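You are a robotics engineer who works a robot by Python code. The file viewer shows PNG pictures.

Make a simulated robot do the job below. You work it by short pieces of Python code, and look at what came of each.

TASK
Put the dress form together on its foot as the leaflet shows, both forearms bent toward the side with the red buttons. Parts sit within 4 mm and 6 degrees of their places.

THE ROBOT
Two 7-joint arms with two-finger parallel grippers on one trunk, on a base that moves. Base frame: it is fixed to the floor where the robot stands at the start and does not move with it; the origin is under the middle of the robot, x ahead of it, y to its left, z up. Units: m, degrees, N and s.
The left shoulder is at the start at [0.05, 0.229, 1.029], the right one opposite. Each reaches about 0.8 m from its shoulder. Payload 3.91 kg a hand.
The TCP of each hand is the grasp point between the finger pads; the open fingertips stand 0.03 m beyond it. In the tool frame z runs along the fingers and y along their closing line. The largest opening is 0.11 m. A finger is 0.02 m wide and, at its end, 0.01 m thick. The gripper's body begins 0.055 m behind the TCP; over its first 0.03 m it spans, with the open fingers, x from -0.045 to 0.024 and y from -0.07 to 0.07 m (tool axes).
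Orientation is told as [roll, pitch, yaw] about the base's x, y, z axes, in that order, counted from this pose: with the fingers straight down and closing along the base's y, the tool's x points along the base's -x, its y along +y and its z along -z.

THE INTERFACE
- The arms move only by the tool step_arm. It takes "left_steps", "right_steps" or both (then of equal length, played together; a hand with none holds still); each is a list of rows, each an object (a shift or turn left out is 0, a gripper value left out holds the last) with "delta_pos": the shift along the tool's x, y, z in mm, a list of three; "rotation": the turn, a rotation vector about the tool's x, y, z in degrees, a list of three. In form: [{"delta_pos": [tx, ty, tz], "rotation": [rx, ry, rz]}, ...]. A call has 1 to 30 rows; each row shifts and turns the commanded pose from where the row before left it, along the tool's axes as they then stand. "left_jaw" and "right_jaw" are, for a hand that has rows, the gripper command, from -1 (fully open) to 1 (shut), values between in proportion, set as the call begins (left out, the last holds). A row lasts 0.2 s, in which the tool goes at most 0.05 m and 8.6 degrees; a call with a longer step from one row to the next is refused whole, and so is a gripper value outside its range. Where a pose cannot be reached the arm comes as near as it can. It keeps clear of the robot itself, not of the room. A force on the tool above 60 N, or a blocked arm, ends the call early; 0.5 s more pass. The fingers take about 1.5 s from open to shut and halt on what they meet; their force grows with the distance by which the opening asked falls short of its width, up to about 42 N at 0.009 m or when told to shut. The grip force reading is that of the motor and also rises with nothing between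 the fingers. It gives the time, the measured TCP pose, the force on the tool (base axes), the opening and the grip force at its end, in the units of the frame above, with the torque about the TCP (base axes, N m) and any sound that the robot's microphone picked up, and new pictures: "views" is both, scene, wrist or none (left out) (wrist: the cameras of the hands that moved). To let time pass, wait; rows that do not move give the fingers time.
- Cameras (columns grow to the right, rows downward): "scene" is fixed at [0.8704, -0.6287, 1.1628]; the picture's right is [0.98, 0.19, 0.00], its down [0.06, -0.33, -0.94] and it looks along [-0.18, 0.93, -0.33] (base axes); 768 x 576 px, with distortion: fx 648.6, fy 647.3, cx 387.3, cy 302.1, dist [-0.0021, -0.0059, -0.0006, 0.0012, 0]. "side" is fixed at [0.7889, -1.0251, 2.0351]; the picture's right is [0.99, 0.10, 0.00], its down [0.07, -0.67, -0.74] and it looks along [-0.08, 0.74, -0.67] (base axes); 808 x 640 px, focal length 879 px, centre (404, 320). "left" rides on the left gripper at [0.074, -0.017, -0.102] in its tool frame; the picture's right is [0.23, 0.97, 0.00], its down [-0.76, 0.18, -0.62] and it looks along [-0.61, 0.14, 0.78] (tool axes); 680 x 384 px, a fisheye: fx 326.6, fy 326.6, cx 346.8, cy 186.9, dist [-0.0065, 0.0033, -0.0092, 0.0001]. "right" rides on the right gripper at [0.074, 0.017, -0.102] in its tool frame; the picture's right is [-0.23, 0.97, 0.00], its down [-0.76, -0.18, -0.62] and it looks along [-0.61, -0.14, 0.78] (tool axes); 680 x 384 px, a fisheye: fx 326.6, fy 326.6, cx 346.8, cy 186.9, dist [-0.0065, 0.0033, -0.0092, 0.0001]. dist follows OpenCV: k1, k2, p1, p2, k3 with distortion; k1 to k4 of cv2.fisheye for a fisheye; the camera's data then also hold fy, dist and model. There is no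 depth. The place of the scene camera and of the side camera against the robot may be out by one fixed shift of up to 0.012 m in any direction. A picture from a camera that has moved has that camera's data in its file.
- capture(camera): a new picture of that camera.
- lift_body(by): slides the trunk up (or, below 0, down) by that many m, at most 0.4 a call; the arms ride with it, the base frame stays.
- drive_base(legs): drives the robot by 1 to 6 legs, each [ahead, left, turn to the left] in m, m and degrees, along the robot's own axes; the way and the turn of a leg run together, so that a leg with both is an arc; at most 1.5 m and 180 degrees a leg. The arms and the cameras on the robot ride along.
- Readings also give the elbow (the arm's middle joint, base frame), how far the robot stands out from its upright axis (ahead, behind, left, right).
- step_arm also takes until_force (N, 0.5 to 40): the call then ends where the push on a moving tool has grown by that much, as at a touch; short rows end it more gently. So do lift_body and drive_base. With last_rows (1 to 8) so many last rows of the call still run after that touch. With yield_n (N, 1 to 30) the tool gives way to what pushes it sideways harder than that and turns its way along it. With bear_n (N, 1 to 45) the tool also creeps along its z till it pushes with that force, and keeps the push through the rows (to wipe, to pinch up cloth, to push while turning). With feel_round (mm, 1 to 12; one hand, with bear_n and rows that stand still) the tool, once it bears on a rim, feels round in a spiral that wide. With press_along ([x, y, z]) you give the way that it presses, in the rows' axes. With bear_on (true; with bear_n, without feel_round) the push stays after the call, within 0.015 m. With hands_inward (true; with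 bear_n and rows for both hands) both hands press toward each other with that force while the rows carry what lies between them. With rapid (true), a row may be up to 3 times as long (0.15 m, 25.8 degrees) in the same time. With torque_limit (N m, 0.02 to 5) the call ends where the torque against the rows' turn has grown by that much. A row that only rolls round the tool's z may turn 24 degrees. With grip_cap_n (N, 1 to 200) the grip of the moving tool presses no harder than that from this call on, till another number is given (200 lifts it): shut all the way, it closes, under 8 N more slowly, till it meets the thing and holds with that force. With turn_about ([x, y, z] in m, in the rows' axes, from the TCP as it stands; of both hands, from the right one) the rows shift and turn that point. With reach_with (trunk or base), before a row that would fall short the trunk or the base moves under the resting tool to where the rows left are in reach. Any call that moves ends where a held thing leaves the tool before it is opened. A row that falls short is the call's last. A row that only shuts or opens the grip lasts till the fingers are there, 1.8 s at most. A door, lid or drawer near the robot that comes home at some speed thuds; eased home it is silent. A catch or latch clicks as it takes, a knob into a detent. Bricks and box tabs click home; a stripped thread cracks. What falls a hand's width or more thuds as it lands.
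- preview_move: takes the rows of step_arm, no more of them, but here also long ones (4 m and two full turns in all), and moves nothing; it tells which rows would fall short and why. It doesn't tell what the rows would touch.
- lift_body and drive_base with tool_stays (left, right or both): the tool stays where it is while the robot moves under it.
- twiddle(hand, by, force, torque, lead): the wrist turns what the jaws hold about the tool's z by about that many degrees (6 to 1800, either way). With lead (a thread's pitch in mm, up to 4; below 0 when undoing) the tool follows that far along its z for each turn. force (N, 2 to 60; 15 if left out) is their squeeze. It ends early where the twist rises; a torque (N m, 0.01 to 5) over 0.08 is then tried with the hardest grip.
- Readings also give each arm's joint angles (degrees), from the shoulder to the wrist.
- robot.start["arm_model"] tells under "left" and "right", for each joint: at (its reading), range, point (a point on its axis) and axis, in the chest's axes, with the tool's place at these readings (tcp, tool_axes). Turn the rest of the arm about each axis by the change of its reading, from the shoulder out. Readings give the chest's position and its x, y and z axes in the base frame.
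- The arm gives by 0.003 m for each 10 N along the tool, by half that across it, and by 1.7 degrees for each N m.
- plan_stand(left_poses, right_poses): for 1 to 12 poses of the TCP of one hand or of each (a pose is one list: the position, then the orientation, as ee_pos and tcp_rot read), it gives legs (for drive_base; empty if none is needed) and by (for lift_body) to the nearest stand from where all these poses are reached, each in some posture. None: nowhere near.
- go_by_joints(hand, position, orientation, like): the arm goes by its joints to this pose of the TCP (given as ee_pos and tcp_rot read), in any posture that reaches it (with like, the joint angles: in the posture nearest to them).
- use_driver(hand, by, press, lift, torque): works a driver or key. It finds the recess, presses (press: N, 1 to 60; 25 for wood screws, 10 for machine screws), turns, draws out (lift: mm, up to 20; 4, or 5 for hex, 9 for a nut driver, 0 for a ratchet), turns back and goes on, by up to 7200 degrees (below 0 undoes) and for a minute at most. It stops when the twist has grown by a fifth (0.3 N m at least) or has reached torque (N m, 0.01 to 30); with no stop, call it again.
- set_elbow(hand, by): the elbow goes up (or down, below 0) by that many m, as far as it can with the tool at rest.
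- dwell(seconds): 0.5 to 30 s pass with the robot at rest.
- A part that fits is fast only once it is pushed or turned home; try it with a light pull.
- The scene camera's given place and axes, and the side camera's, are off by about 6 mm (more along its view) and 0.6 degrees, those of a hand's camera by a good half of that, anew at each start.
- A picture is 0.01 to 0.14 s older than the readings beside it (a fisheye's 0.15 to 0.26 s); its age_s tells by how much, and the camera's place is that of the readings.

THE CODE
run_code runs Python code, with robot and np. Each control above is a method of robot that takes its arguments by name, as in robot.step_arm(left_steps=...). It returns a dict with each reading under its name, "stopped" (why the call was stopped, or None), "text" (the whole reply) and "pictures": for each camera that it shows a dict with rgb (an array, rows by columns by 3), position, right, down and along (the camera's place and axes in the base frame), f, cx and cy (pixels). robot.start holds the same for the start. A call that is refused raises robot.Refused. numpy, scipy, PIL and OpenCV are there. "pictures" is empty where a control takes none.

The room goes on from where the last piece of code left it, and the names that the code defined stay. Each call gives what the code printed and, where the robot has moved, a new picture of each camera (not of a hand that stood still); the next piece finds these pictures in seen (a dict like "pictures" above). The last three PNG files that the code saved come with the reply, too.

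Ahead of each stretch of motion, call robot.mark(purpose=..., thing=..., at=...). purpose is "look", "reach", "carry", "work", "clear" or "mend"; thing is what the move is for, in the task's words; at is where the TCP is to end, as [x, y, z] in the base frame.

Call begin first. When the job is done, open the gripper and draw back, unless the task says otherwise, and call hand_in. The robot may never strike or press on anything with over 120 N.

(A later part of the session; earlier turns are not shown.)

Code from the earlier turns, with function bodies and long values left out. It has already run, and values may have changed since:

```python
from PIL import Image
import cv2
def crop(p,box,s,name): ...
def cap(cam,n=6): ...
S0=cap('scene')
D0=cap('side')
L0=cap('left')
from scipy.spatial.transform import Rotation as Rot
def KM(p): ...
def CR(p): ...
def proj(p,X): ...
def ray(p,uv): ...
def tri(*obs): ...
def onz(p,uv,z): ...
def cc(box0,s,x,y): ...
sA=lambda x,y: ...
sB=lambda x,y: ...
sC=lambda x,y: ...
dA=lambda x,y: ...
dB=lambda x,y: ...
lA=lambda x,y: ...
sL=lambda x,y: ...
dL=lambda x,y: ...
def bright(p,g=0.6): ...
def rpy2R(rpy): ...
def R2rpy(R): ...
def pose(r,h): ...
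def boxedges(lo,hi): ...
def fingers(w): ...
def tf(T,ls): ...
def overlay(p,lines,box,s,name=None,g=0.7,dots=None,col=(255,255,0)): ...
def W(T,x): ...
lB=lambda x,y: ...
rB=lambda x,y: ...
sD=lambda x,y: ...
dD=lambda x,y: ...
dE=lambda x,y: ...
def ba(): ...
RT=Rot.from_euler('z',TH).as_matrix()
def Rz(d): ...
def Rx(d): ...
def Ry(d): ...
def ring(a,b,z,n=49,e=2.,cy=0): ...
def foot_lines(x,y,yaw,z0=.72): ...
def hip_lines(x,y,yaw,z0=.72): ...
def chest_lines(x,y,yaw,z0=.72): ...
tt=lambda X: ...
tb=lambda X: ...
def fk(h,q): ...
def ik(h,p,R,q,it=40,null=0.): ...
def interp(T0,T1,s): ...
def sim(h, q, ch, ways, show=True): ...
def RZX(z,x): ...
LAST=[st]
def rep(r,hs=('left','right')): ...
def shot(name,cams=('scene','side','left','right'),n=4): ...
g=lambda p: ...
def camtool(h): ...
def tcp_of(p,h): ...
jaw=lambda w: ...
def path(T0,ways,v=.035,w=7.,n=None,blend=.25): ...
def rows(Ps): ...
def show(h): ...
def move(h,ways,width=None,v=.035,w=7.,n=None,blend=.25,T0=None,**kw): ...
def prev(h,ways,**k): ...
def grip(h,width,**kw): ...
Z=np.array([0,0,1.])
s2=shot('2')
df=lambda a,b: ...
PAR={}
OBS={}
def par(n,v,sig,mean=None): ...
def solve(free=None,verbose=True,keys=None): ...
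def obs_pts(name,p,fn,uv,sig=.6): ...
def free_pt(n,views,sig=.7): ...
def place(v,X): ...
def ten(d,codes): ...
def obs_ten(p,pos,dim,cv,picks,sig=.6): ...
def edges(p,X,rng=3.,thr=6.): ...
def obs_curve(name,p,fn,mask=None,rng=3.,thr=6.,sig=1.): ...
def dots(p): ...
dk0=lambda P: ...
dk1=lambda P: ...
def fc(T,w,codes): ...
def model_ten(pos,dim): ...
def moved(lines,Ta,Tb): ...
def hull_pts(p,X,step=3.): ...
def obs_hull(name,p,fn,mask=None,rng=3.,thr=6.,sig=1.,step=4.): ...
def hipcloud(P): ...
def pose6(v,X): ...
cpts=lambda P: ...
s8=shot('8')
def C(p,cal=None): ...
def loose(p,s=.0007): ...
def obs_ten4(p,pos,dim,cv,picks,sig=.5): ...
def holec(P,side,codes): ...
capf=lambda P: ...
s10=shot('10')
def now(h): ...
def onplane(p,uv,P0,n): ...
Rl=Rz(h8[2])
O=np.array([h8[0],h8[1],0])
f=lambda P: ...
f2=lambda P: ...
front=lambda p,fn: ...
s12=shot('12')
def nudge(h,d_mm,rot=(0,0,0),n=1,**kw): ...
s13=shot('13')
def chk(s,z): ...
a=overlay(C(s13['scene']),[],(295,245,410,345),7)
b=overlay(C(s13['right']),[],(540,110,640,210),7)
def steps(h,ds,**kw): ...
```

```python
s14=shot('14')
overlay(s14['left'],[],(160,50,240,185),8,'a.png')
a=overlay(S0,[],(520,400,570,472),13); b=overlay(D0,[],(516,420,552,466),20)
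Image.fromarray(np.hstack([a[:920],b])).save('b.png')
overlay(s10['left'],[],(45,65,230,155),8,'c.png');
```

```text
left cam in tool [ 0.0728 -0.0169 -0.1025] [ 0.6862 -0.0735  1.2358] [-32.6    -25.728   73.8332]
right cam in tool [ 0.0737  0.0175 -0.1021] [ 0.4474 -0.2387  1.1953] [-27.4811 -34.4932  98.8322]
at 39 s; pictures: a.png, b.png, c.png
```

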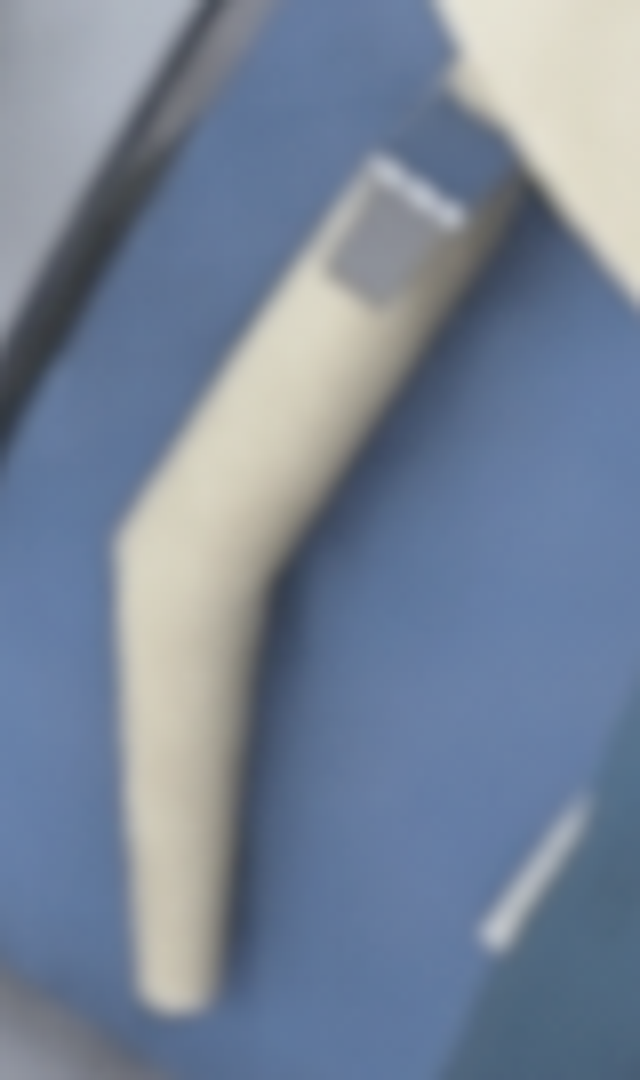

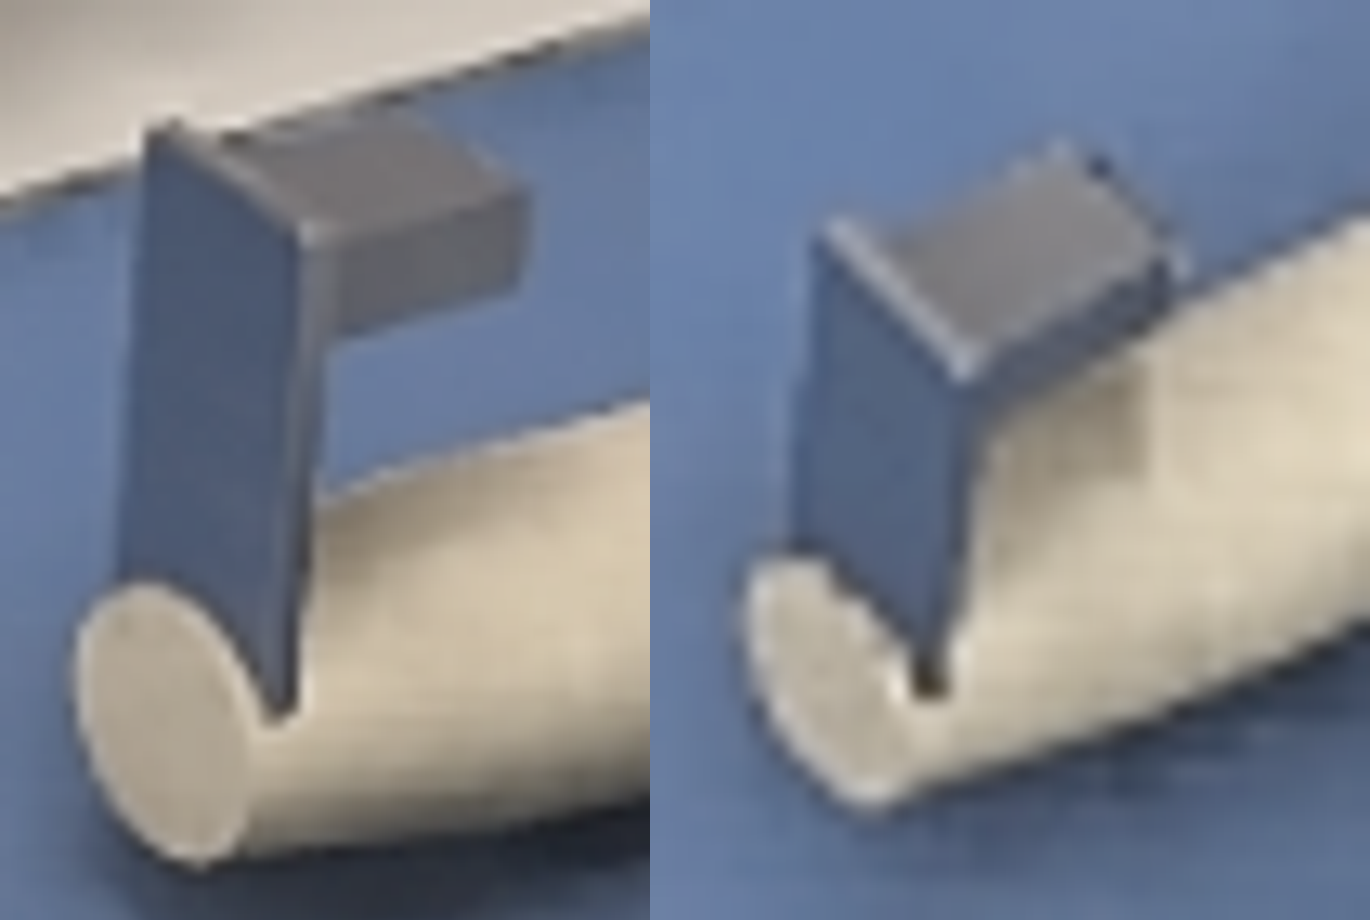

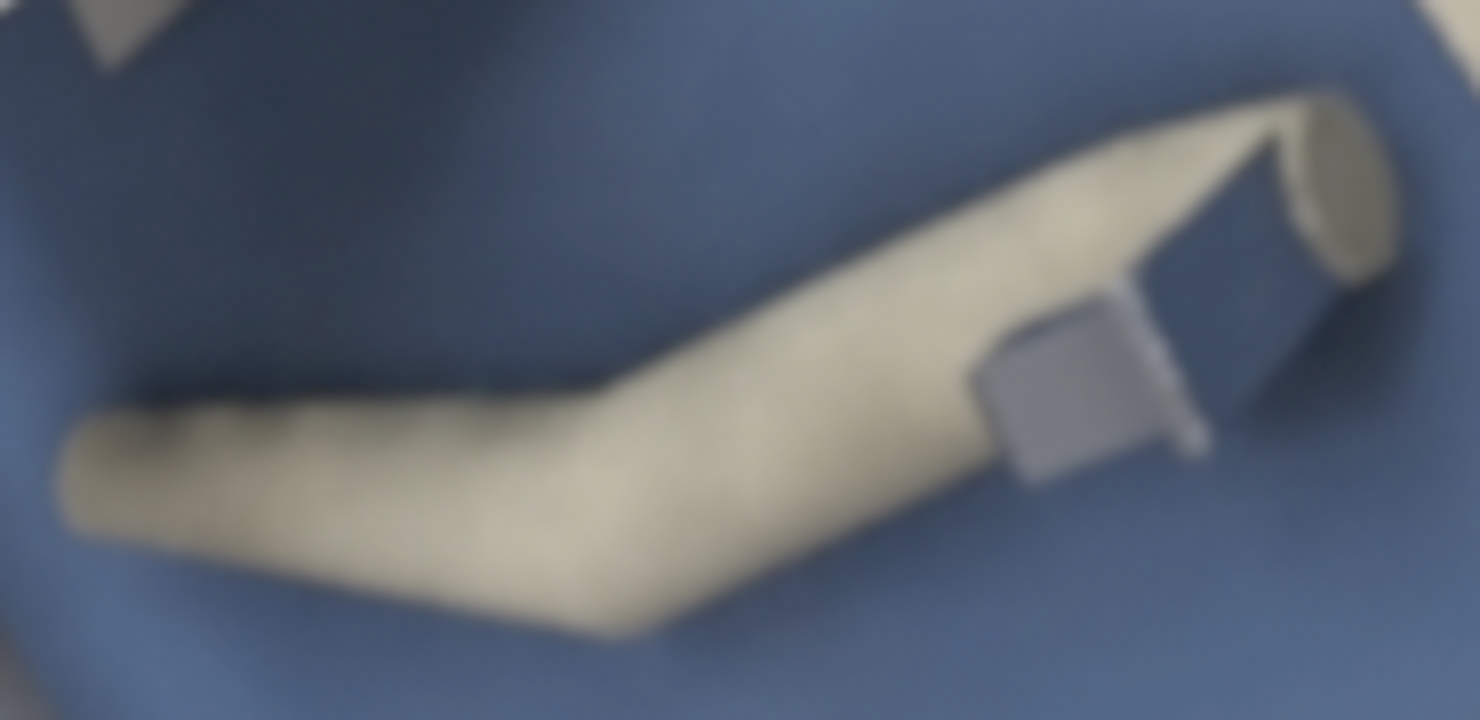

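```python
def T6(v): return np.array(v[:3]),Rot.from_rotvec(v[3:6]).as_matrix()
def V6(T): return np.r_[T[0],Rot.from_matrix(T[1]).as_rotvec()]
def app(T,X): return np.array(X,float)@T[1].T+T[0]
def mul(A,B): return A[0]+A[1]@B[0],A[1]@B[1]
def inv(A): return -A[1].T@A[0],A[1].T
def armT(p,f,u):
    u=np.array(u,float);u/=np.linalg.norm(u); f=np.array(f,float); f=f-u*(f@u); f/=np.linalg.norm(f); return np.array(p,float),np.stack([f,np.cross(u,f),u],1)
par('armA',V6(armT(tb([.744,-.523,.742]),tb([0,1,0]),tb([-1,0,.02]))),[.02]*3+[.2]*3)   # lies on the right; the form's left arm
par('armB',V6(armT(tb([.712,.11,.743]),tb([0.04,-1,0]),tb([-1,-.04,.02]))),[.02]*3+[.2]*3)
par('hook',[.011,.003,.054,.007,.043,.053,.02,.008],[.002,.001,.004,.002,.004,.004,.004,.004]) # pw pt pe gw pm0 pm1 gl ztop
par('r0',[.012,.012],.003); par('r1',[.018,.018,0,0,-.025],[.003,.003,.003,.003,.008]); par('r2',[.017,.017,0,0,-.14],[.003,.003,.008,.008,.01]); par('r3',[.011,.011,.052,-.004,-.26],[.003,.003,.02,.01,.02])
def arings(P,sg,n=33):
    out=[ring(P['r0'][0],P['r0'][1],P['hook'][7],n)]
    for k in('r1','r2','r3'): v=P[k]; out.append(ring(v[0],v[1],v[4],n)+[v[2],sg*v[3],0])
    return out
def hk(P,sg,codes):
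    pw,pt,pe,gw,m0,m1,gl,zt=P['hook']; o=[]
    for c in codes:
        if c=='top': o.append([0,0,zt])
        elif c[0]=='P': o.append([c[1]*pw,sg*pe,c[2]*pt])
        else: o.append([c[1]*gw,sg*(m1 if c[2] else m0),-gl*c[3]])
    return np.array(o)
def hook_lines(P,sg):
    pw,pt,pe,gw,m0,m1,gl,zt=P['hook']; return boxedges([-pw,sg*.006,0],[pw,sg*pe,pt])+boxedges([-gw,sg*m0,-gl],[gw,sg*m1,0])
def arm_lines(p,T,sg):
    rs=[app(T,x) for x in arings(PAR,sg)]
    return [hull_pts(p,np.r_[rs[i],rs[i+1]],1.) for i in range(3)]+tf(T,hook_lines(PAR,sg))
def obs_hook(p,name,Tf,sg,cv,picks,sig=.5):
    codes=list(picks); k=name+'H@'+p['cam'][:2]+p['shot']; obs_pts(k,p,lambda P:app(Tf(P),hk(P,sg,codes)),[cv(*picks[c]) for c in codes],sig); return k
def inside(p,X,u,v,m):
    h=cv2.convexHull(proj(C(p),X).astype(np.float32)); return np.array([cv2.pointPolygonTest(h,(float(a),float(b)),True)>-m for a,b in zip(u,v)])
def obs_arm(p,name,Tf,sg,mask=None,rng=3.,occ=(),segs=(0,1,2),step=4.,thr=8.):
    T=Tf(PAR); rs=[app(T,x) for x in arings(PAR,sg)]; hl=tf(T,hook_lines(PAR,sg)); ks=[]
    for i in segs:
        def mk(u,v,i=i):
            ok=~inside(p,np.concatenate(hl[:12]),u,v,2.5)&~inside(p,np.concatenate(hl[12:]),u,v,2.5)
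            for j in range(3):
                if j!=i: ok&=~inside(p,np.r_[rs[j],rs[j+1]],u,v,1.)
            for o in occ: ok&=~inside(p,o,u,v,4.)
            return ok&mask(u,v) if mask else ok
        OBS.pop(name+str(i)+'@'+p['cam'][:2]+p['shot'],None)
        k=obs_hull(name+str(i),p,lambda P,i=i:app(Tf(P),np.concatenate(arings(P,sg)[i:i+2])),mk,rng,thr,1.,step)
        if k in OBS: ks.append(k)
    return ks
TA=lambda P:T6(P['armA']); TB=lambda P:T6(P['armB'])
for p in(s14['left'],s10['left']): loose(p)
k0=[obs_hook(S0,'A',TA,-1,lambda x,y:cc((520,400),13,x,y),{('P',-1,1):(298,230),('P',1,1):(145,128),('P',1,0):(178,120),('G',-1,1,1):(528,190),('G',-1,0,1):(522,292),('G',1,1,1):(425,112),'top':(165,725)}),
obs_hook(D0,'A',TA,-1,lambda x,y:cc((516,420),20,x-650,y),{('P',-1,1):(952,380),('P',1,1):(817,228),('P',1,0):(845,213),('G',1,1,1):(1075,140),('G',-1,1,1):(1175,248),('G',-1,0,1):(1172,315),'top':(832,682)}),
obs_hook(s14['left'],'A',TA,-1,lambda x,y:cc((160,50),8,x,y),{('P',-1,.5):(370,157),('P',1,.5):(466,222),('G',-1,1,1):(322,270),('G',1,1,1):(383,315)},1.),
obs_hook(s10['left'],'B',TB,1,lambda x,y:cc((45,65),8,x,y),{('P',1,.5):(1118,280),('P',-1,.5):(1200,458),('G',1,1,1):(968,372),('G',-1,1,1):(1025,490),'top':(1348,188)},1.),
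obs_hook(s8['scene'],'B',TB,1,lambda x,y:cc((300,265),12,x,y),{('P',-1,1):(168,22),('P',1,1):(213,62)},.7),
obs_hook(s8['left'],'B',TB,1,lambda x,y:cc((140,0),3,x,y),{('P',1,.5):(337,388),('P',-1,.5):(383,421),'top':(391,339)},1.)]
shape=['armA','armB','hook','r0','r1','r2','r3','p:oleft14','p:oleft10']
solve(shape,False,k0)
for rng in(6,3,2):
    ks=k0+obs_arm(S0,'A',TA,-1,lambda u,v:u<655,rng)+obs_arm(D0,'A',TA,-1,None,rng)+obs_arm(s14['left'],'A',TA,-1,lambda u,v:v>78,rng)+obs_arm(s10['left'],'B',TB,1,None,rng)+obs_arm(s14['side'],'B',TB,1,lambda u,v:u<376,rng)+obs_arm(L0,'B',TB,1,lambda u,v:v<205,rng)+obs_arm(s2['left'],'B',TB,1,lambda u,v:v<170,rng)
    solve(shape,rng==2,ks)
for n in('armA','armB'): T=T6(PAR[n]); print(n,tt(T[0]),(RT.T@T[1]).round(3).T)
overlay(C(S0),arm_lines(S0,TA(PAR),-1),(510,375,690,480),7,'a.png'); overlay(C(D0),arm_lines(D0,TA(PAR),-1),(510,370,630,470),9,'b.png'); overlay(C(s10['left']),arm_lines(s10['left'],TB(PAR),1),(45,65,230,155),7,'c.png');
```

```text
armA [ 0.9059  0.04    0.742  -0.8712 -1.6504  1.6884] +- [0.0011 0.001  0.0008 0.0207 0.0243 0.02  ]
armB [ 0.493   0.5284  0.7421  1.4761 -0.7226 -0.7059] +- [0.0011 0.001  0.0009 0.0221 0.0181 0.0147]
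hook [0.0108 0.0035 0.0529 0.0076 0.0398 0.0499 0.0241 0.0058] +- [0.0003 0.0006 0.0007 0.0003 0.0012 0.001  0.0006 0.0014]
r0 [0.0127 0.012 ] +- [0.0005 0.0008]
r1 [ 0.0167  0.0124  0.0001  0.0015 -0.0355] +- [0.0003 0.0008 0.0007 0.0011 0.0038]
r2 [ 0.0167  0.0121 -0.0006  0.0004 -0.1384] +- [0.0003 0.0008 0.0022 0.0032 0.0016]
r3 [ 0.0118  0.0035  0.0533 -0.0009 -0.25  ] +- [0.0008 0.0019 0.0041 0.0058 0.003 ]
{'AH@sc0': 0.5, 'AH@si0': 0.9, 'AH@le14': 0.6, 'BH@le10': 0.8, 'BH@sc8': 0.5, 'BH@le8': 0.3, 'A0@sc0': 0.8, 'A1@sc0': 0.7, 'A2@sc0': 0.3, 'A0@si0': 0.5, 'A1@si0': 0.8, 'A2@si0': 0.7, 'A0@le14': 0.3, 'A1@le14': 0.6, 'A2@le14': 0.7, 'B0@le10': 0.4, 'B1@le10': 0.3, 'B2@le10': 0.9, 'B0@si14': 0.7, 'B1@si14': 0.9, 'B0@le0': 0.6, 'B1@le0': 0.4, 'B2@le0': 0.3, 'B0@le2': 0.6, 'B1@le2': 0.8, 'B2@le2': 1.8}
armA [ 0.7412 -0.5223  0.742 ] [[ 0.021  0.999 -0.037]
 [-0.005 -0.037 -0.999]
 [-1.     0.022  0.004]]
armB [0.7132 0.1166 0.7421] [[ 0.001 -1.    -0.002]
 [-0.027 -0.002  1.   ]
 [-1.    -0.001 -0.027]]
at 39 s; pictures: a.png, b.png, c.png
```

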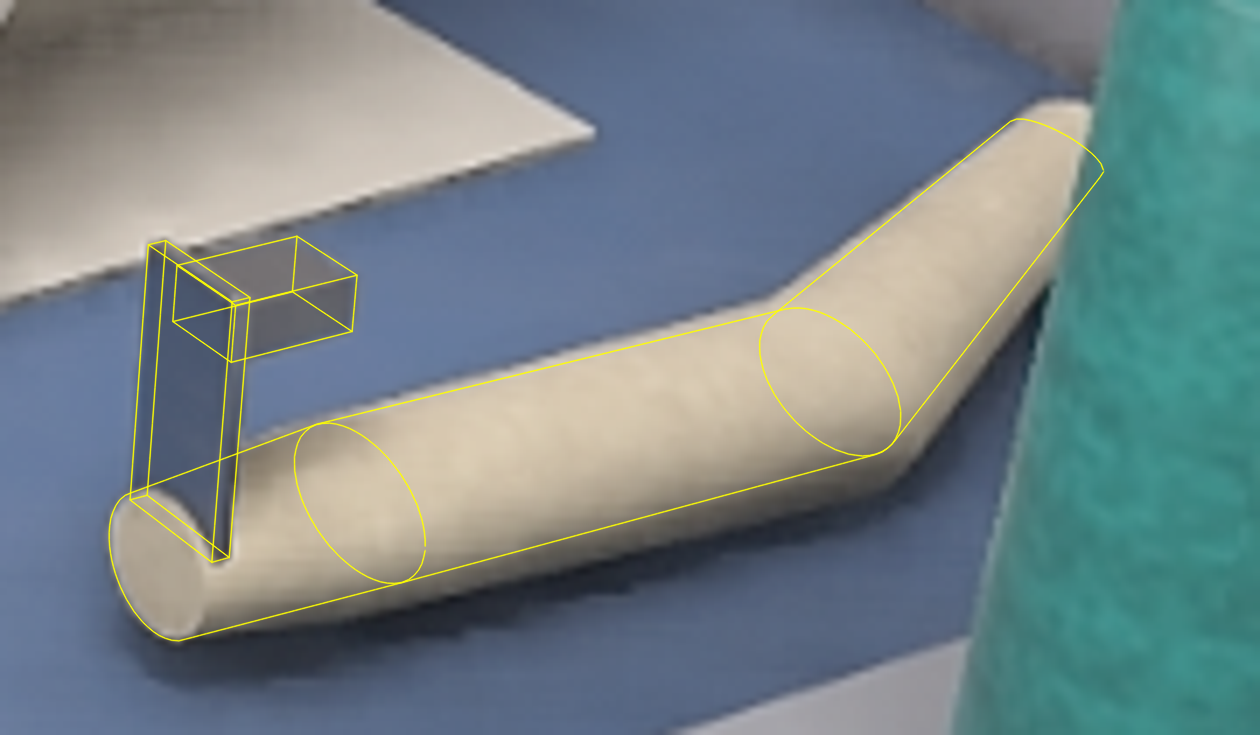

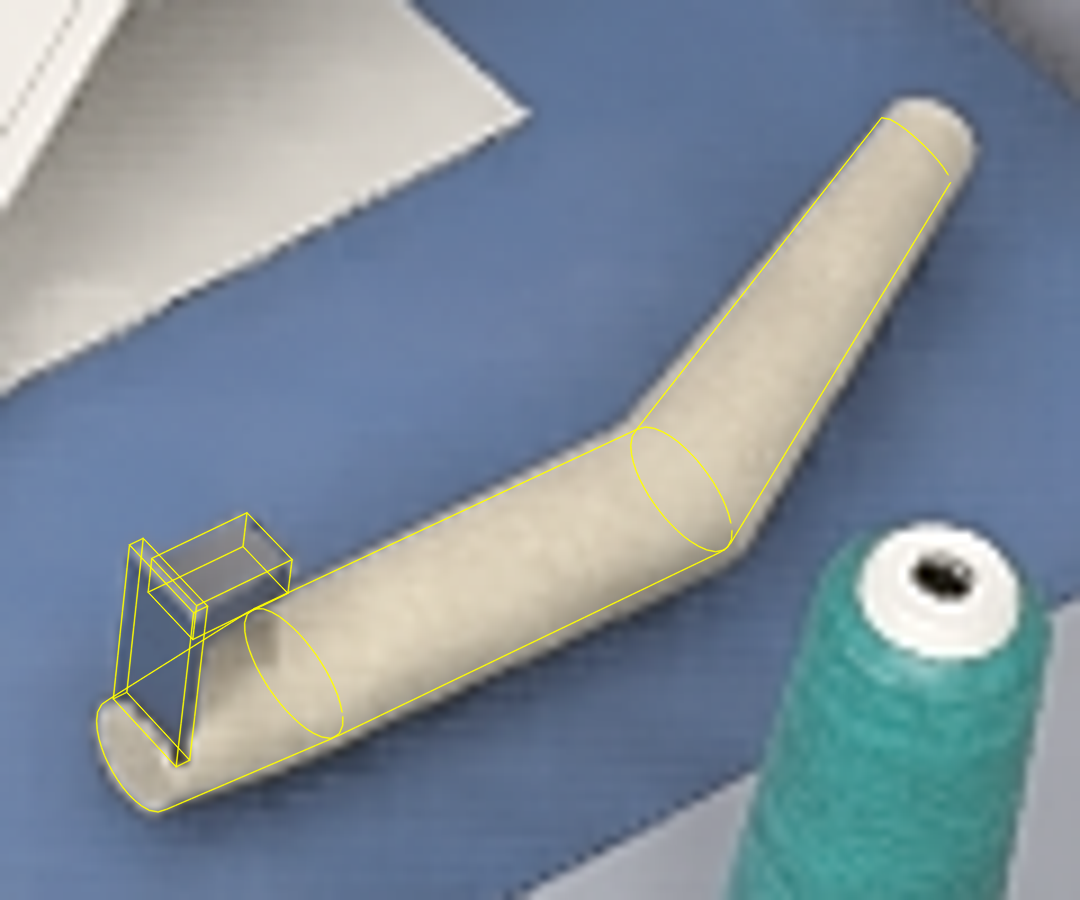

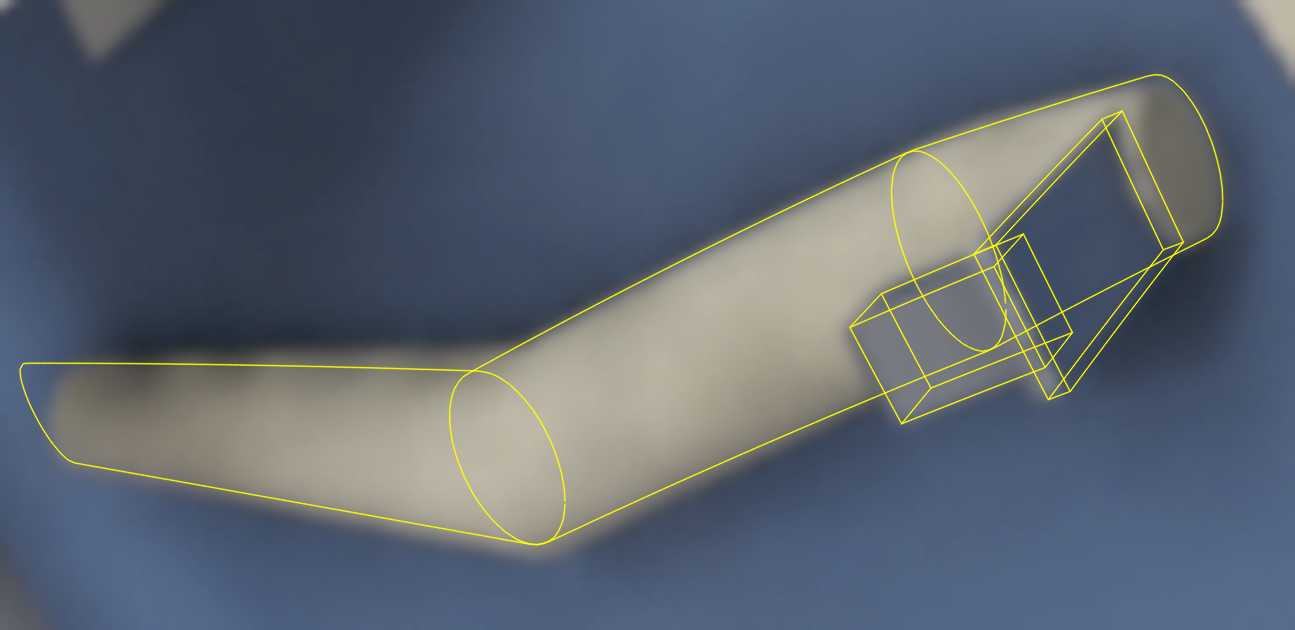

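```python
def chroma(p):
    q=dict(p); a=p['rgb'].astype(float); c=np.clip((a[...,0]-a[...,2])/(a[...,0]+a[...,2]+60)*330+128,0,255)
    q['rgb']=np.dstack([c,c*0,c*0]); return q
for k in ks:
    if k not in k0: OBS.pop(k,None)
PAR['r0']=np.array([.012,.012]);PAR['r1']=np.array([.018,.018,0,0,-.027]);PAR['r2']=np.array([.018,.018,0,-.002,-.14]);PAR['r3']=np.array([.012,.012,.054,-.005,-.262])
cs=[chroma(p) for p in(S0,D0,s14['left'],s10['left'],s14['side'],L0,s2['left'],s12['left'])]
loose(s12['left']); shape+=['p:oleft12']
for rng in(5,3,2):
    ks=k0+obs_arm(cs[0],'A',TA,-1,lambda u,v:u<655,rng)+obs_arm(cs[1],'A',TA,-1,None,rng)+obs_arm(cs[2],'A',TA,-1,lambda u,v:v>78,rng)+obs_arm(cs[3],'B',TB,1,None,rng)+obs_arm(cs[4],'B',TB,1,lambda u,v:u<376,rng)+obs_arm(cs[5],'B',TB,1,lambda u,v:v<205,rng)+obs_arm(cs[6],'B',TB,1,lambda u,v:v<170,rng)+obs_arm(cs[7],'A',TA,-1,lambda u,v:v>78,rng)
    solve(shape,rng==2,ks)
for n in('armA','armB'): T=T6(PAR[n]); print(n,tt(T[0]),(RT.T@T[1]).round(3).T)
overlay(C(S0),arm_lines(S0,TA(PAR),-1),(510,375,690,480),7,'a.png'); a=overlay(C(D0),arm_lines(D0,TA(PAR),-1),(510,370,630,470),8);b=overlay(C(s14['left']),arm_lines(s14['left'],TA(PAR),-1),(160,40,240,200),5); Image.fromarray(np.hstack([a,b])).save('b.png'); overlay(C(s10['left']),arm_lines(s10['left'],TB(PAR),1),(45,65,230,155),7,'c.png');
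```

```text
armA [ 0.9046  0.0404  0.7408 -0.8253 -1.6562  1.6988] +- [0.001  0.001  0.0008 0.0177 0.0221 0.0188]
armB [ 0.4909  0.528   0.7418  1.4474 -0.7074 -0.7386] +- [0.001  0.001  0.001  0.0195 0.017  0.0135]
hook [0.0107 0.0036 0.0538 0.0075 0.0408 0.0509 0.0246 0.0037] +- [0.0003 0.0006 0.0008 0.0003 0.0011 0.0009 0.0007 0.0013]
r0 [0.0134 0.0133] +- [0.0005 0.0008]
r1 [ 0.0175  0.0135  0.0004  0.0023 -0.0349] +- [0.0004 0.0013 0.0007 0.0012 0.0061]
r2 [ 0.0187  0.0192 -0.0042 -0.0008 -0.1406] +- [0.0002 0.0003 0.002  0.0029 0.0014]
r3 [ 0.0111  0.0079  0.0486  0.0023 -0.2611] +- [0.0007 0.0013 0.0036 0.0053 0.0021]
{'AH@sc0': 0.6, 'AH@si0': 0.8, 'AH@le14': 0.5, 'BH@le10': 0.5, 'BH@sc8': 0.7, 'BH@le8': 0.3, 'A0@sc0': 0.4, 'A1@sc0': 0.5, 'A2@sc0': 0.5, 'A0@si0': 0.4, 'A1@si0': 0.4, 'A2@si0': 0.4, 'A1@le14': 0.5, 'A2@le14': 0.7, 'B0@le10': 0.3, 'B1@le10': 0.5, 'B2@le10': 0.5, 'B0@si14': 0.3, 'B1@si14': 0.7, 'B0@le0': 0.6, 'B1@le0': 0.3, 'B2@le0': 0.5, 'B0@le2': 0.3, 'B1@le2': 0.9, 'B2@le2': 0.7, 'A1@le12': 0.5, 'A2@le12': 0.7}
armA [ 0.7404 -0.5213  0.7408] [[-0.002  1.    -0.014]
 [-0.019 -0.014 -1.   ]
 [-1.    -0.002  0.019]]
armB [0.7113 0.1176 0.7418] [[-0.014 -1.    -0.017]
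 [ 0.008 -0.018  1.   ]
 [-1.     0.014  0.008]]
at 39 s; pictures: a.png, b.png, c.png
```

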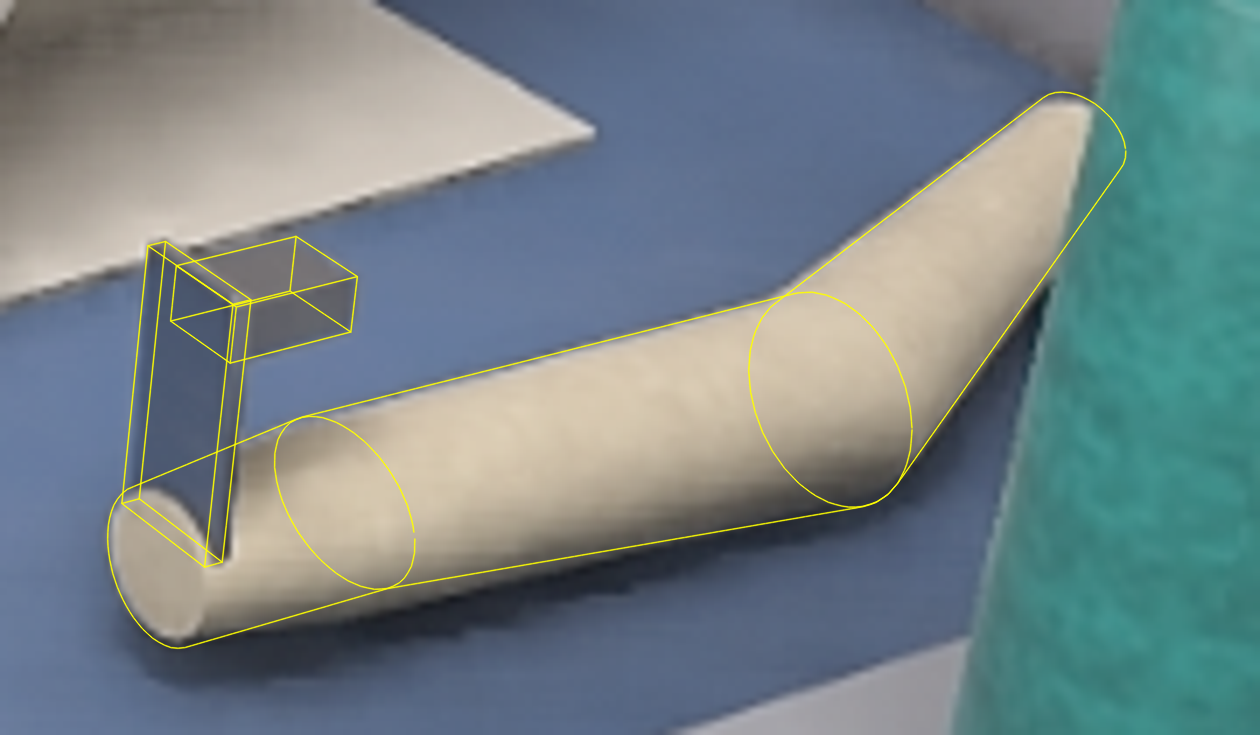

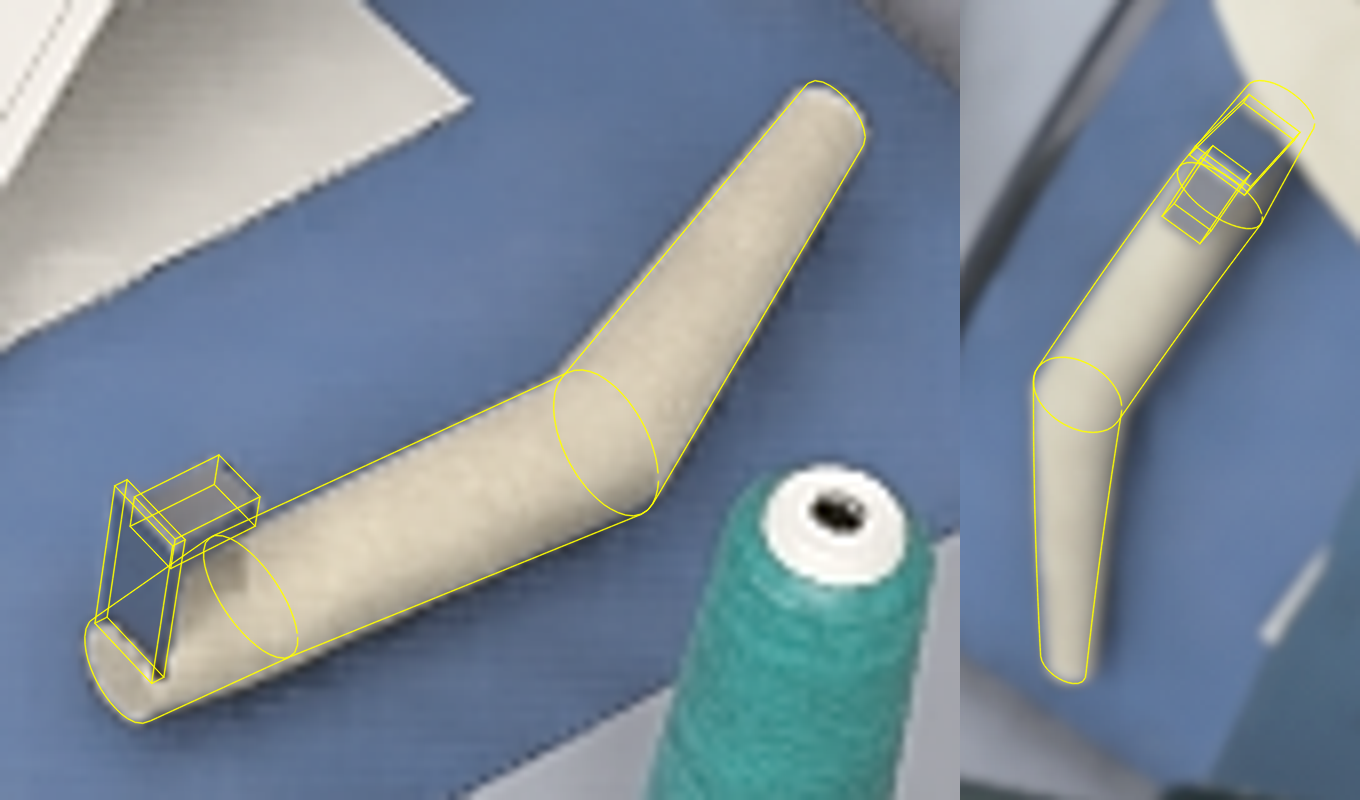

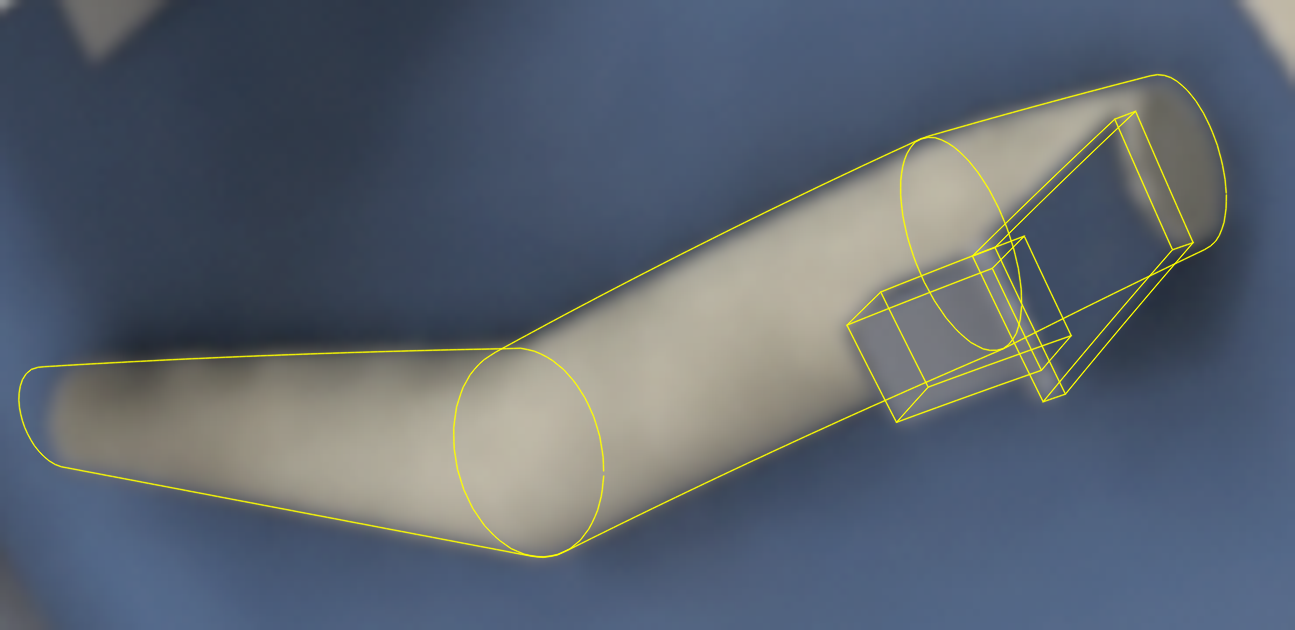

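```python
def grasp_give(sg,a=20,s=.108,gd=.011,flip=1):
    m=np.array([0,sg,0.]); a=np.radians(a); z=-m*np.cos(a)-Z*np.sin(a); return -Z*s-z*(.03-gd),RZX(z,Z*flip)
def grasp_recv(sg,b=40,s=.05,gd=.015,flip=1):
    m=np.array([0,sg,0.]); b=np.radians(b); z=m*np.cos(b)-Z*np.sin(b); return -Z*s-z*(.03-gd),RZX(z,Z*flip)
A0=armT([.7404,-.5225,.741],[0,1,0],[-1,0,0]); B0=armT([.7113,.1176,.741],[0,-1,0],[-1,0,0])
up=lambda p,yaw=0,pitch=0:(np.array(p,float),Rz(yaw)@Ry(-pitch))
def back(T,d): return T[0]-T[1][:,2]*d,T[1]
qL=np.array(LAST[0]['left_joint angles']); qR=np.array(LAST[0]['right_joint angles'])
ch=np.array([.21,-.335,1.17])
for fl in(1,-1):
    print('giver flip',fl)
    HA=up([.63,-.31,1.29]); HB=up([.63,-.53,1.29])
    gA=grasp_give(-1,flip=fl); gB=grasp_give(1,flip=fl)
    wr=[('out',[.70,-.66,1.12],rpy2R([0,-10,0])),('pre',*back(mul(A0,gA),.2)),('pick',*mul(A0,gA)),('lift',*back(mul(A0,gA),.3)),('hand',*mul(HA,gA)),('back',*back(mul(HA,gA),.07)),('prerecv',*back(mul(HB,grasp_recv(1)),.07)),('recv',*mul(HB,grasp_recv(1))),('place',*mul(up([.552,-.54,1.078]),grasp_recv(1)))]
    sim('right',qR,ch,wr)
    wl=[('prerecv',*back(mul(HA,grasp_recv(-1)),.07)),('recv',*mul(HA,grasp_recv(-1))),('place',*mul(up([.554,-.316,1.078]),grasp_recv(-1))),('back',*back(mul(up([.554,-.316,1.078]),grasp_recv(-1)),.07)),('pre',*back(mul(B0,gB),.2)),('pick',*mul(B0,gB)),('lift',*back(mul(B0,gB),.3)),('hand',*mul(HB,gB)),('back',*back(mul(HB,gB),.07))]
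    sim('left',qL,ch,wl)
```

```text
giver flip 1
right out [  96.   58.  -73.   95.  -91.  104. -143.] err 0.000/0.000 elb [ 0.44 -0.82  1.2 ] wr [ 0.67 -0.66  1.31]
right pre [  83.   40.  -88.   92. -112.   75. -125.] err 0.000/0.000 elb [ 0.51 -0.75  1.14] wr [ 0.71 -0.52  1.13]
right pick [  68.   21.  -95.   51. -113.   51. -140.] err 0.000/0.000 elb [ 0.53 -0.65  1.06] wr [ 0.78 -0.52  0.94]
right lift [  96.   44.  -90.  101. -101.   83. -122.] err 0.000/0.000 elb [ 0.5  -0.76  1.2 ] wr [ 0.67 -0.52  1.22]
right hand [ 91.  44. -76. 110. -49.  41. -36.] err 0.000/0.000 elb [ 0.5  -0.77  1.18] wr [ 0.63 -0.51  1.25]
right back [ 90.  53. -70. 109. -42.  50. -41.] err 0.000/0.000 elb [ 0.46 -0.8   1.18] wr [ 0.63 -0.57  1.28]
right prerecv [108.  62. -67.  84. -40.  98. -45.] err 0.000/0.000 elb [ 0.41 -0.83  1.23] wr [ 0.63 -0.74  1.42]
right recv [103.  62. -70.  96. -42.  86. -43.] err 0.000/0.000 elb [ 0.42 -0.83  1.21] wr [ 0.63 -0.69  1.37]
right place [ 80.  85. -81. 124. -49.  60. -63.] err 0.000/0.000 elb [ 0.31 -0.87  1.16] wr [ 0.55 -0.7   1.16]
left prerecv [112.  46. -74.  94. 136. -77. 150.] err 0.000/0.000 elb [0.47 0.1  1.26] wr [ 0.63 -0.1   1.42]
left recv [109.  42. -78. 100. 132. -66. 153.] err 0.000/0.000 elb [0.49 0.09 1.25] wr [ 0.63 -0.15  1.37]
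left place [ 95.  52. -98. 129. 107. -37. 157.] err 0.000/0.000 elb [0.46 0.13 1.19] wr [ 0.55 -0.16  1.16]
left back [ 99.  63. -92. 130. 121. -47. 147.] err 0.000/0.000 elb [0.42 0.16 1.19] wr [ 0.55 -0.11  1.2 ]
left pre [ 86.  70. -93.  85.  83. -64.  17.] err 0.000/0.000 elb [0.39 0.18 1.16] wr [0.68 0.12 1.13]
left pick [ 65.  43. -91.  41.  92. -44.  -2.] err 0.000/0.000 elb [0.48 0.09 1.07] wr [0.75 0.12 0.94]
left lift [ 93.  76. -84.  93.  85. -79.  18.] err 0.000/0.000 elb [0.36 0.19 1.18] wr [0.65 0.12 1.22]
left hand [ 98.  15. -85.  95. 118. -28. 160.] err 0.000/0.000 elb [ 0.56 -0.04  1.22] wr [ 0.63 -0.33  1.25]
left back [ 99.  26. -82. 101. 125. -33. 155.] err 0.000/0.000 elb [0.54 0.01 1.22] wr [ 0.63 -0.27  1.28]
giver flip -1
right out [  96.   58.  -73.   95.  -91.  104. -143.] err 0.000/0.000 elb [ 0.44 -0.82  1.2 ] wr [ 0.67 -0.66  1.31]
right pre [ 108.   59.  -93.  135.  -84.   87. -172.] err 0.614/0.614 elb [ 0.43 -0.82  1.22] wr [ 0.52 -0.54  1.24]
right pick [ 108.   59.  -93.  132.  -84.   87. -172.] err 0.701/0.701 elb [ 0.43 -0.82  1.22] wr [ 0.53 -0.54  1.24]
right lift [ 108.   59.  -93.  136.  -84.   87. -172.] err 0.590/0.681 elb [ 0.43 -0.82  1.22] wr [ 0.51 -0.53  1.24]
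right hand [ 108.   54.  -91.  127.  -81.   87. -172.] err 0.464/0.557 elb [ 0.45 -0.8   1.23] wr [ 0.55 -0.52  1.26]
right back [ 108.   62.  -91.  130.  -81.   87. -172.] err 0.470/0.470 elb [ 0.41 -0.83  1.22] wr [ 0.54 -0.56  1.26]
right prerecv [ 93.  56. -44.  84. -49. 104. -38.] err 0.000/0.328 elb [ 0.44 -0.81  1.19] wr [ 0.63 -0.74  1.42]
right recv [ 88.  57. -48.  96. -50.  93. -36.] err 0.000/0.000 elb [ 0.44 -0.82  1.18] wr [ 0.63 -0.69  1.37]
right place [ 55.  84. -55. 124. -51.  62. -61.] err 0.000/0.000 elb [ 0.31 -0.87  1.15] wr [ 0.55 -0.7   1.16]
left prerecv [112.  46. -74.  94. 136. -77. 150.] err 0.000/0.000 elb [0.47 0.1  1.26] wr [ 0.63 -0.1   1.42]
left recv [109.  42. -78. 100. 132. -66. 153.] err 0.000/0.000 elb [0.49 0.09 1.25] wr [ 0.63 -0.15  1.37]
left place [ 95.  52. -98. 129. 107. -37. 157.] err 0.000/0.000 elb [0.46 0.13 1.19] wr [ 0.55 -0.16  1.16]
left back [ 99.  63. -92. 130. 121. -47. 147.] err 0.000/0.000 elb [0.42 0.16 1.19] wr [ 0.55 -0.11  1.2 ]
left pre [ 118.   57. -147.   72.  125.  -47.  172.] err 0.048/0.048 elb [0.43 0.15 1.24] wr [0.7  0.16 1.12]
left pick [  81.   37. -137.   41.  136.  -32.  169.] err 0.000/0.040 elb [0.51 0.07 1.11] wr [0.75 0.12 0.94]
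left lift [ 135.   63. -147.   76.  120.  -62.  172.] err 0.065/0.065 elb [0.38 0.16 1.26] wr [0.68 0.17 1.22]
left hand [ 20. -23. -66. 119. 164.  80. 172.] err 0.268/0.412 elb [ 0.36 -0.24  0.91] wr [ 0.39 -0.42  1.15]
left back [ 20. -23. -61. 130. 164.  85. 172.] err 0.289/0.289 elb [ 0.36 -0.24  0.91] wr [ 0.39 -0.37  1.18]
at 39 s; pictures: none, as the robot has not moved
```

```python
TT=(np.zeros(3),RT)
def B(T): return mul(TT,(np.array(T[0],float),T[1]))
def robotT():
    c=LAST[0]['chest position']; a=np.array(LAST[0]['chest axes']); return np.array([c[0],c[1],0.]),Rz(np.degrees(np.arctan2(a[0][1],a[0][0])))
STAND=B(([.215,-.345,0],np.eye(3)))
def pre(T): return mul(robotT(),mul(inv(STAND),B(T)))
def rows2(wl,wr,v=.035,w=7.,blend=.25):
    Tl,Tr=now('left'),now('right'); n=max(len(path(Tl,wl,v,w)),len(path(Tr,wr,v,w)))-1
    return rows(path(Tl,wl,v,w,n,blend)),rows(path(Tr,wr,v,w,n,blend))
def move2(wl,wr,v=.035,w=7.,blend=.25,**kw):
    a,b=rows2(wl,wr,v,w,blend)
    for i in range(0,len(a),30):
        r=rep(robot.step_arm(left_steps=a[i:i+30],right_steps=b[i:i+30],**kw))
        if r['stopped']: break
    return r
print('toe',onz(C(s14['side']),(233,610),.04),'knee',onplane(s14['side'],(254,500),np.array([0,.1,0]),np.array([0,1.,0])))
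HA=up([.63,-.31,1.29]); HB=up([.63,-.53,1.29]); gA=grasp_give(-1); gB=grasp_give(1); rA=grasp_recv(-1); rB_=grasp_recv(1)
T=now('left')
wl=[(T[0]+Z*.12,T[1]),pre(back(mul(HA,rA),.11))]; wr=[pre(([.72,-.65,1.11],rpy2R([0,-15,0])))]
a,b=rows2(wl,wr); txt=robot.preview_move(left_steps=a,right_steps=b)['text']; print(len(a),txt)
if txt.startswith('every row'):
    robot.mark(purpose='clear',thing='chest',at=wl[-1][0].tolist())
    r=grip('left',.075); s15=shot('15')
    r=move2(wl,wr,right_jaw=jaw(.065))
    s16=shot('16')
    overlay(s16['scene'],[],(285,55,435,345),4.5,'a.png'); overlay(s16['side'],[],(370,270,470,380),10,'b.png');
```

```text
toe [0.2493 0.0491 0.04  ] knee [0.3368 0.1    0.4334]
14 every row is in reach
t 39.9 stopped None base [0.145, -0.0665, 0.1] chest [0.1499, -0.0684, 1.1699]
left [0.698, 0.0006, 1.1335] [-0.1, -0.1, 68.1] F [0.9, 0.0, -0.5] T [0.0, 0.02, 0.0] w 0.0748 g 0.1 q [109.4, 12.8, -94.4, 60.7, 106.5, -99.2, 116.6] elb [0.4891, 0.2071, 1.2724]
['left_mean force: [0.2, -0.05, -0.48]', 'right_mean force: [-0.02, -0.01, -0.08]', "left joints allow a turn about the tool's z of: [290.0, -60.0]"]
left cam in tool [ 0.0727 -0.017  -0.1025] [ 0.6864 -0.0733  1.2359] [-32.595  -25.7041  73.8291]
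right cam in tool [ 0.0737  0.0175 -0.1022] [ 0.4473 -0.2386  1.1954] [-27.4989 -34.5013  98.8171]
t 43.1 stopped None base [0.145, -0.0665, 0.1] chest [0.1504, -0.0682, 1.1709]
left [0.5667, 0.0635, 1.3196] [0.4, 50.2, 90.4] F [0.9, 0.2, 0.0] T [-0.01, 0.02, 0.02] w 0.0748 g 0.1 q [112.8, 48.9, -70.5, 90.3, 138.3, -83.9, 148.5] elb [0.3978, 0.3807, 1.2619]
right [0.6558, -0.3727, 1.111] [0.2, -14.9, -0.1] F [0.2, 0.5, -0.4] T [-0.04, 0.03, -0.05] w 0.0648 g 0.1 q [95.1, 57.0, -74.1, 97.5, -94.2, 98.1, -140.5] elb [0.3843, -0.5468, 1.1921]
["left joints allow a turn about the tool's z of: [340.0, -30.0]", "right joints allow a turn about the tool's z of: [310.0, -30.0]"]
left cam in tool [ 0.0734 -0.0165 -0.1021] [0.5837 0.095  1.4413] [-32.4273 -25.8188  73.8025]
right cam in tool [ 0.0753  0.0174 -0.1016] [ 0.5569 -0.3555  1.1899] [-27.4399 -34.4607  98.6109]
at 43 s; pictures: scene, right, left, side, a.png, b.png
```

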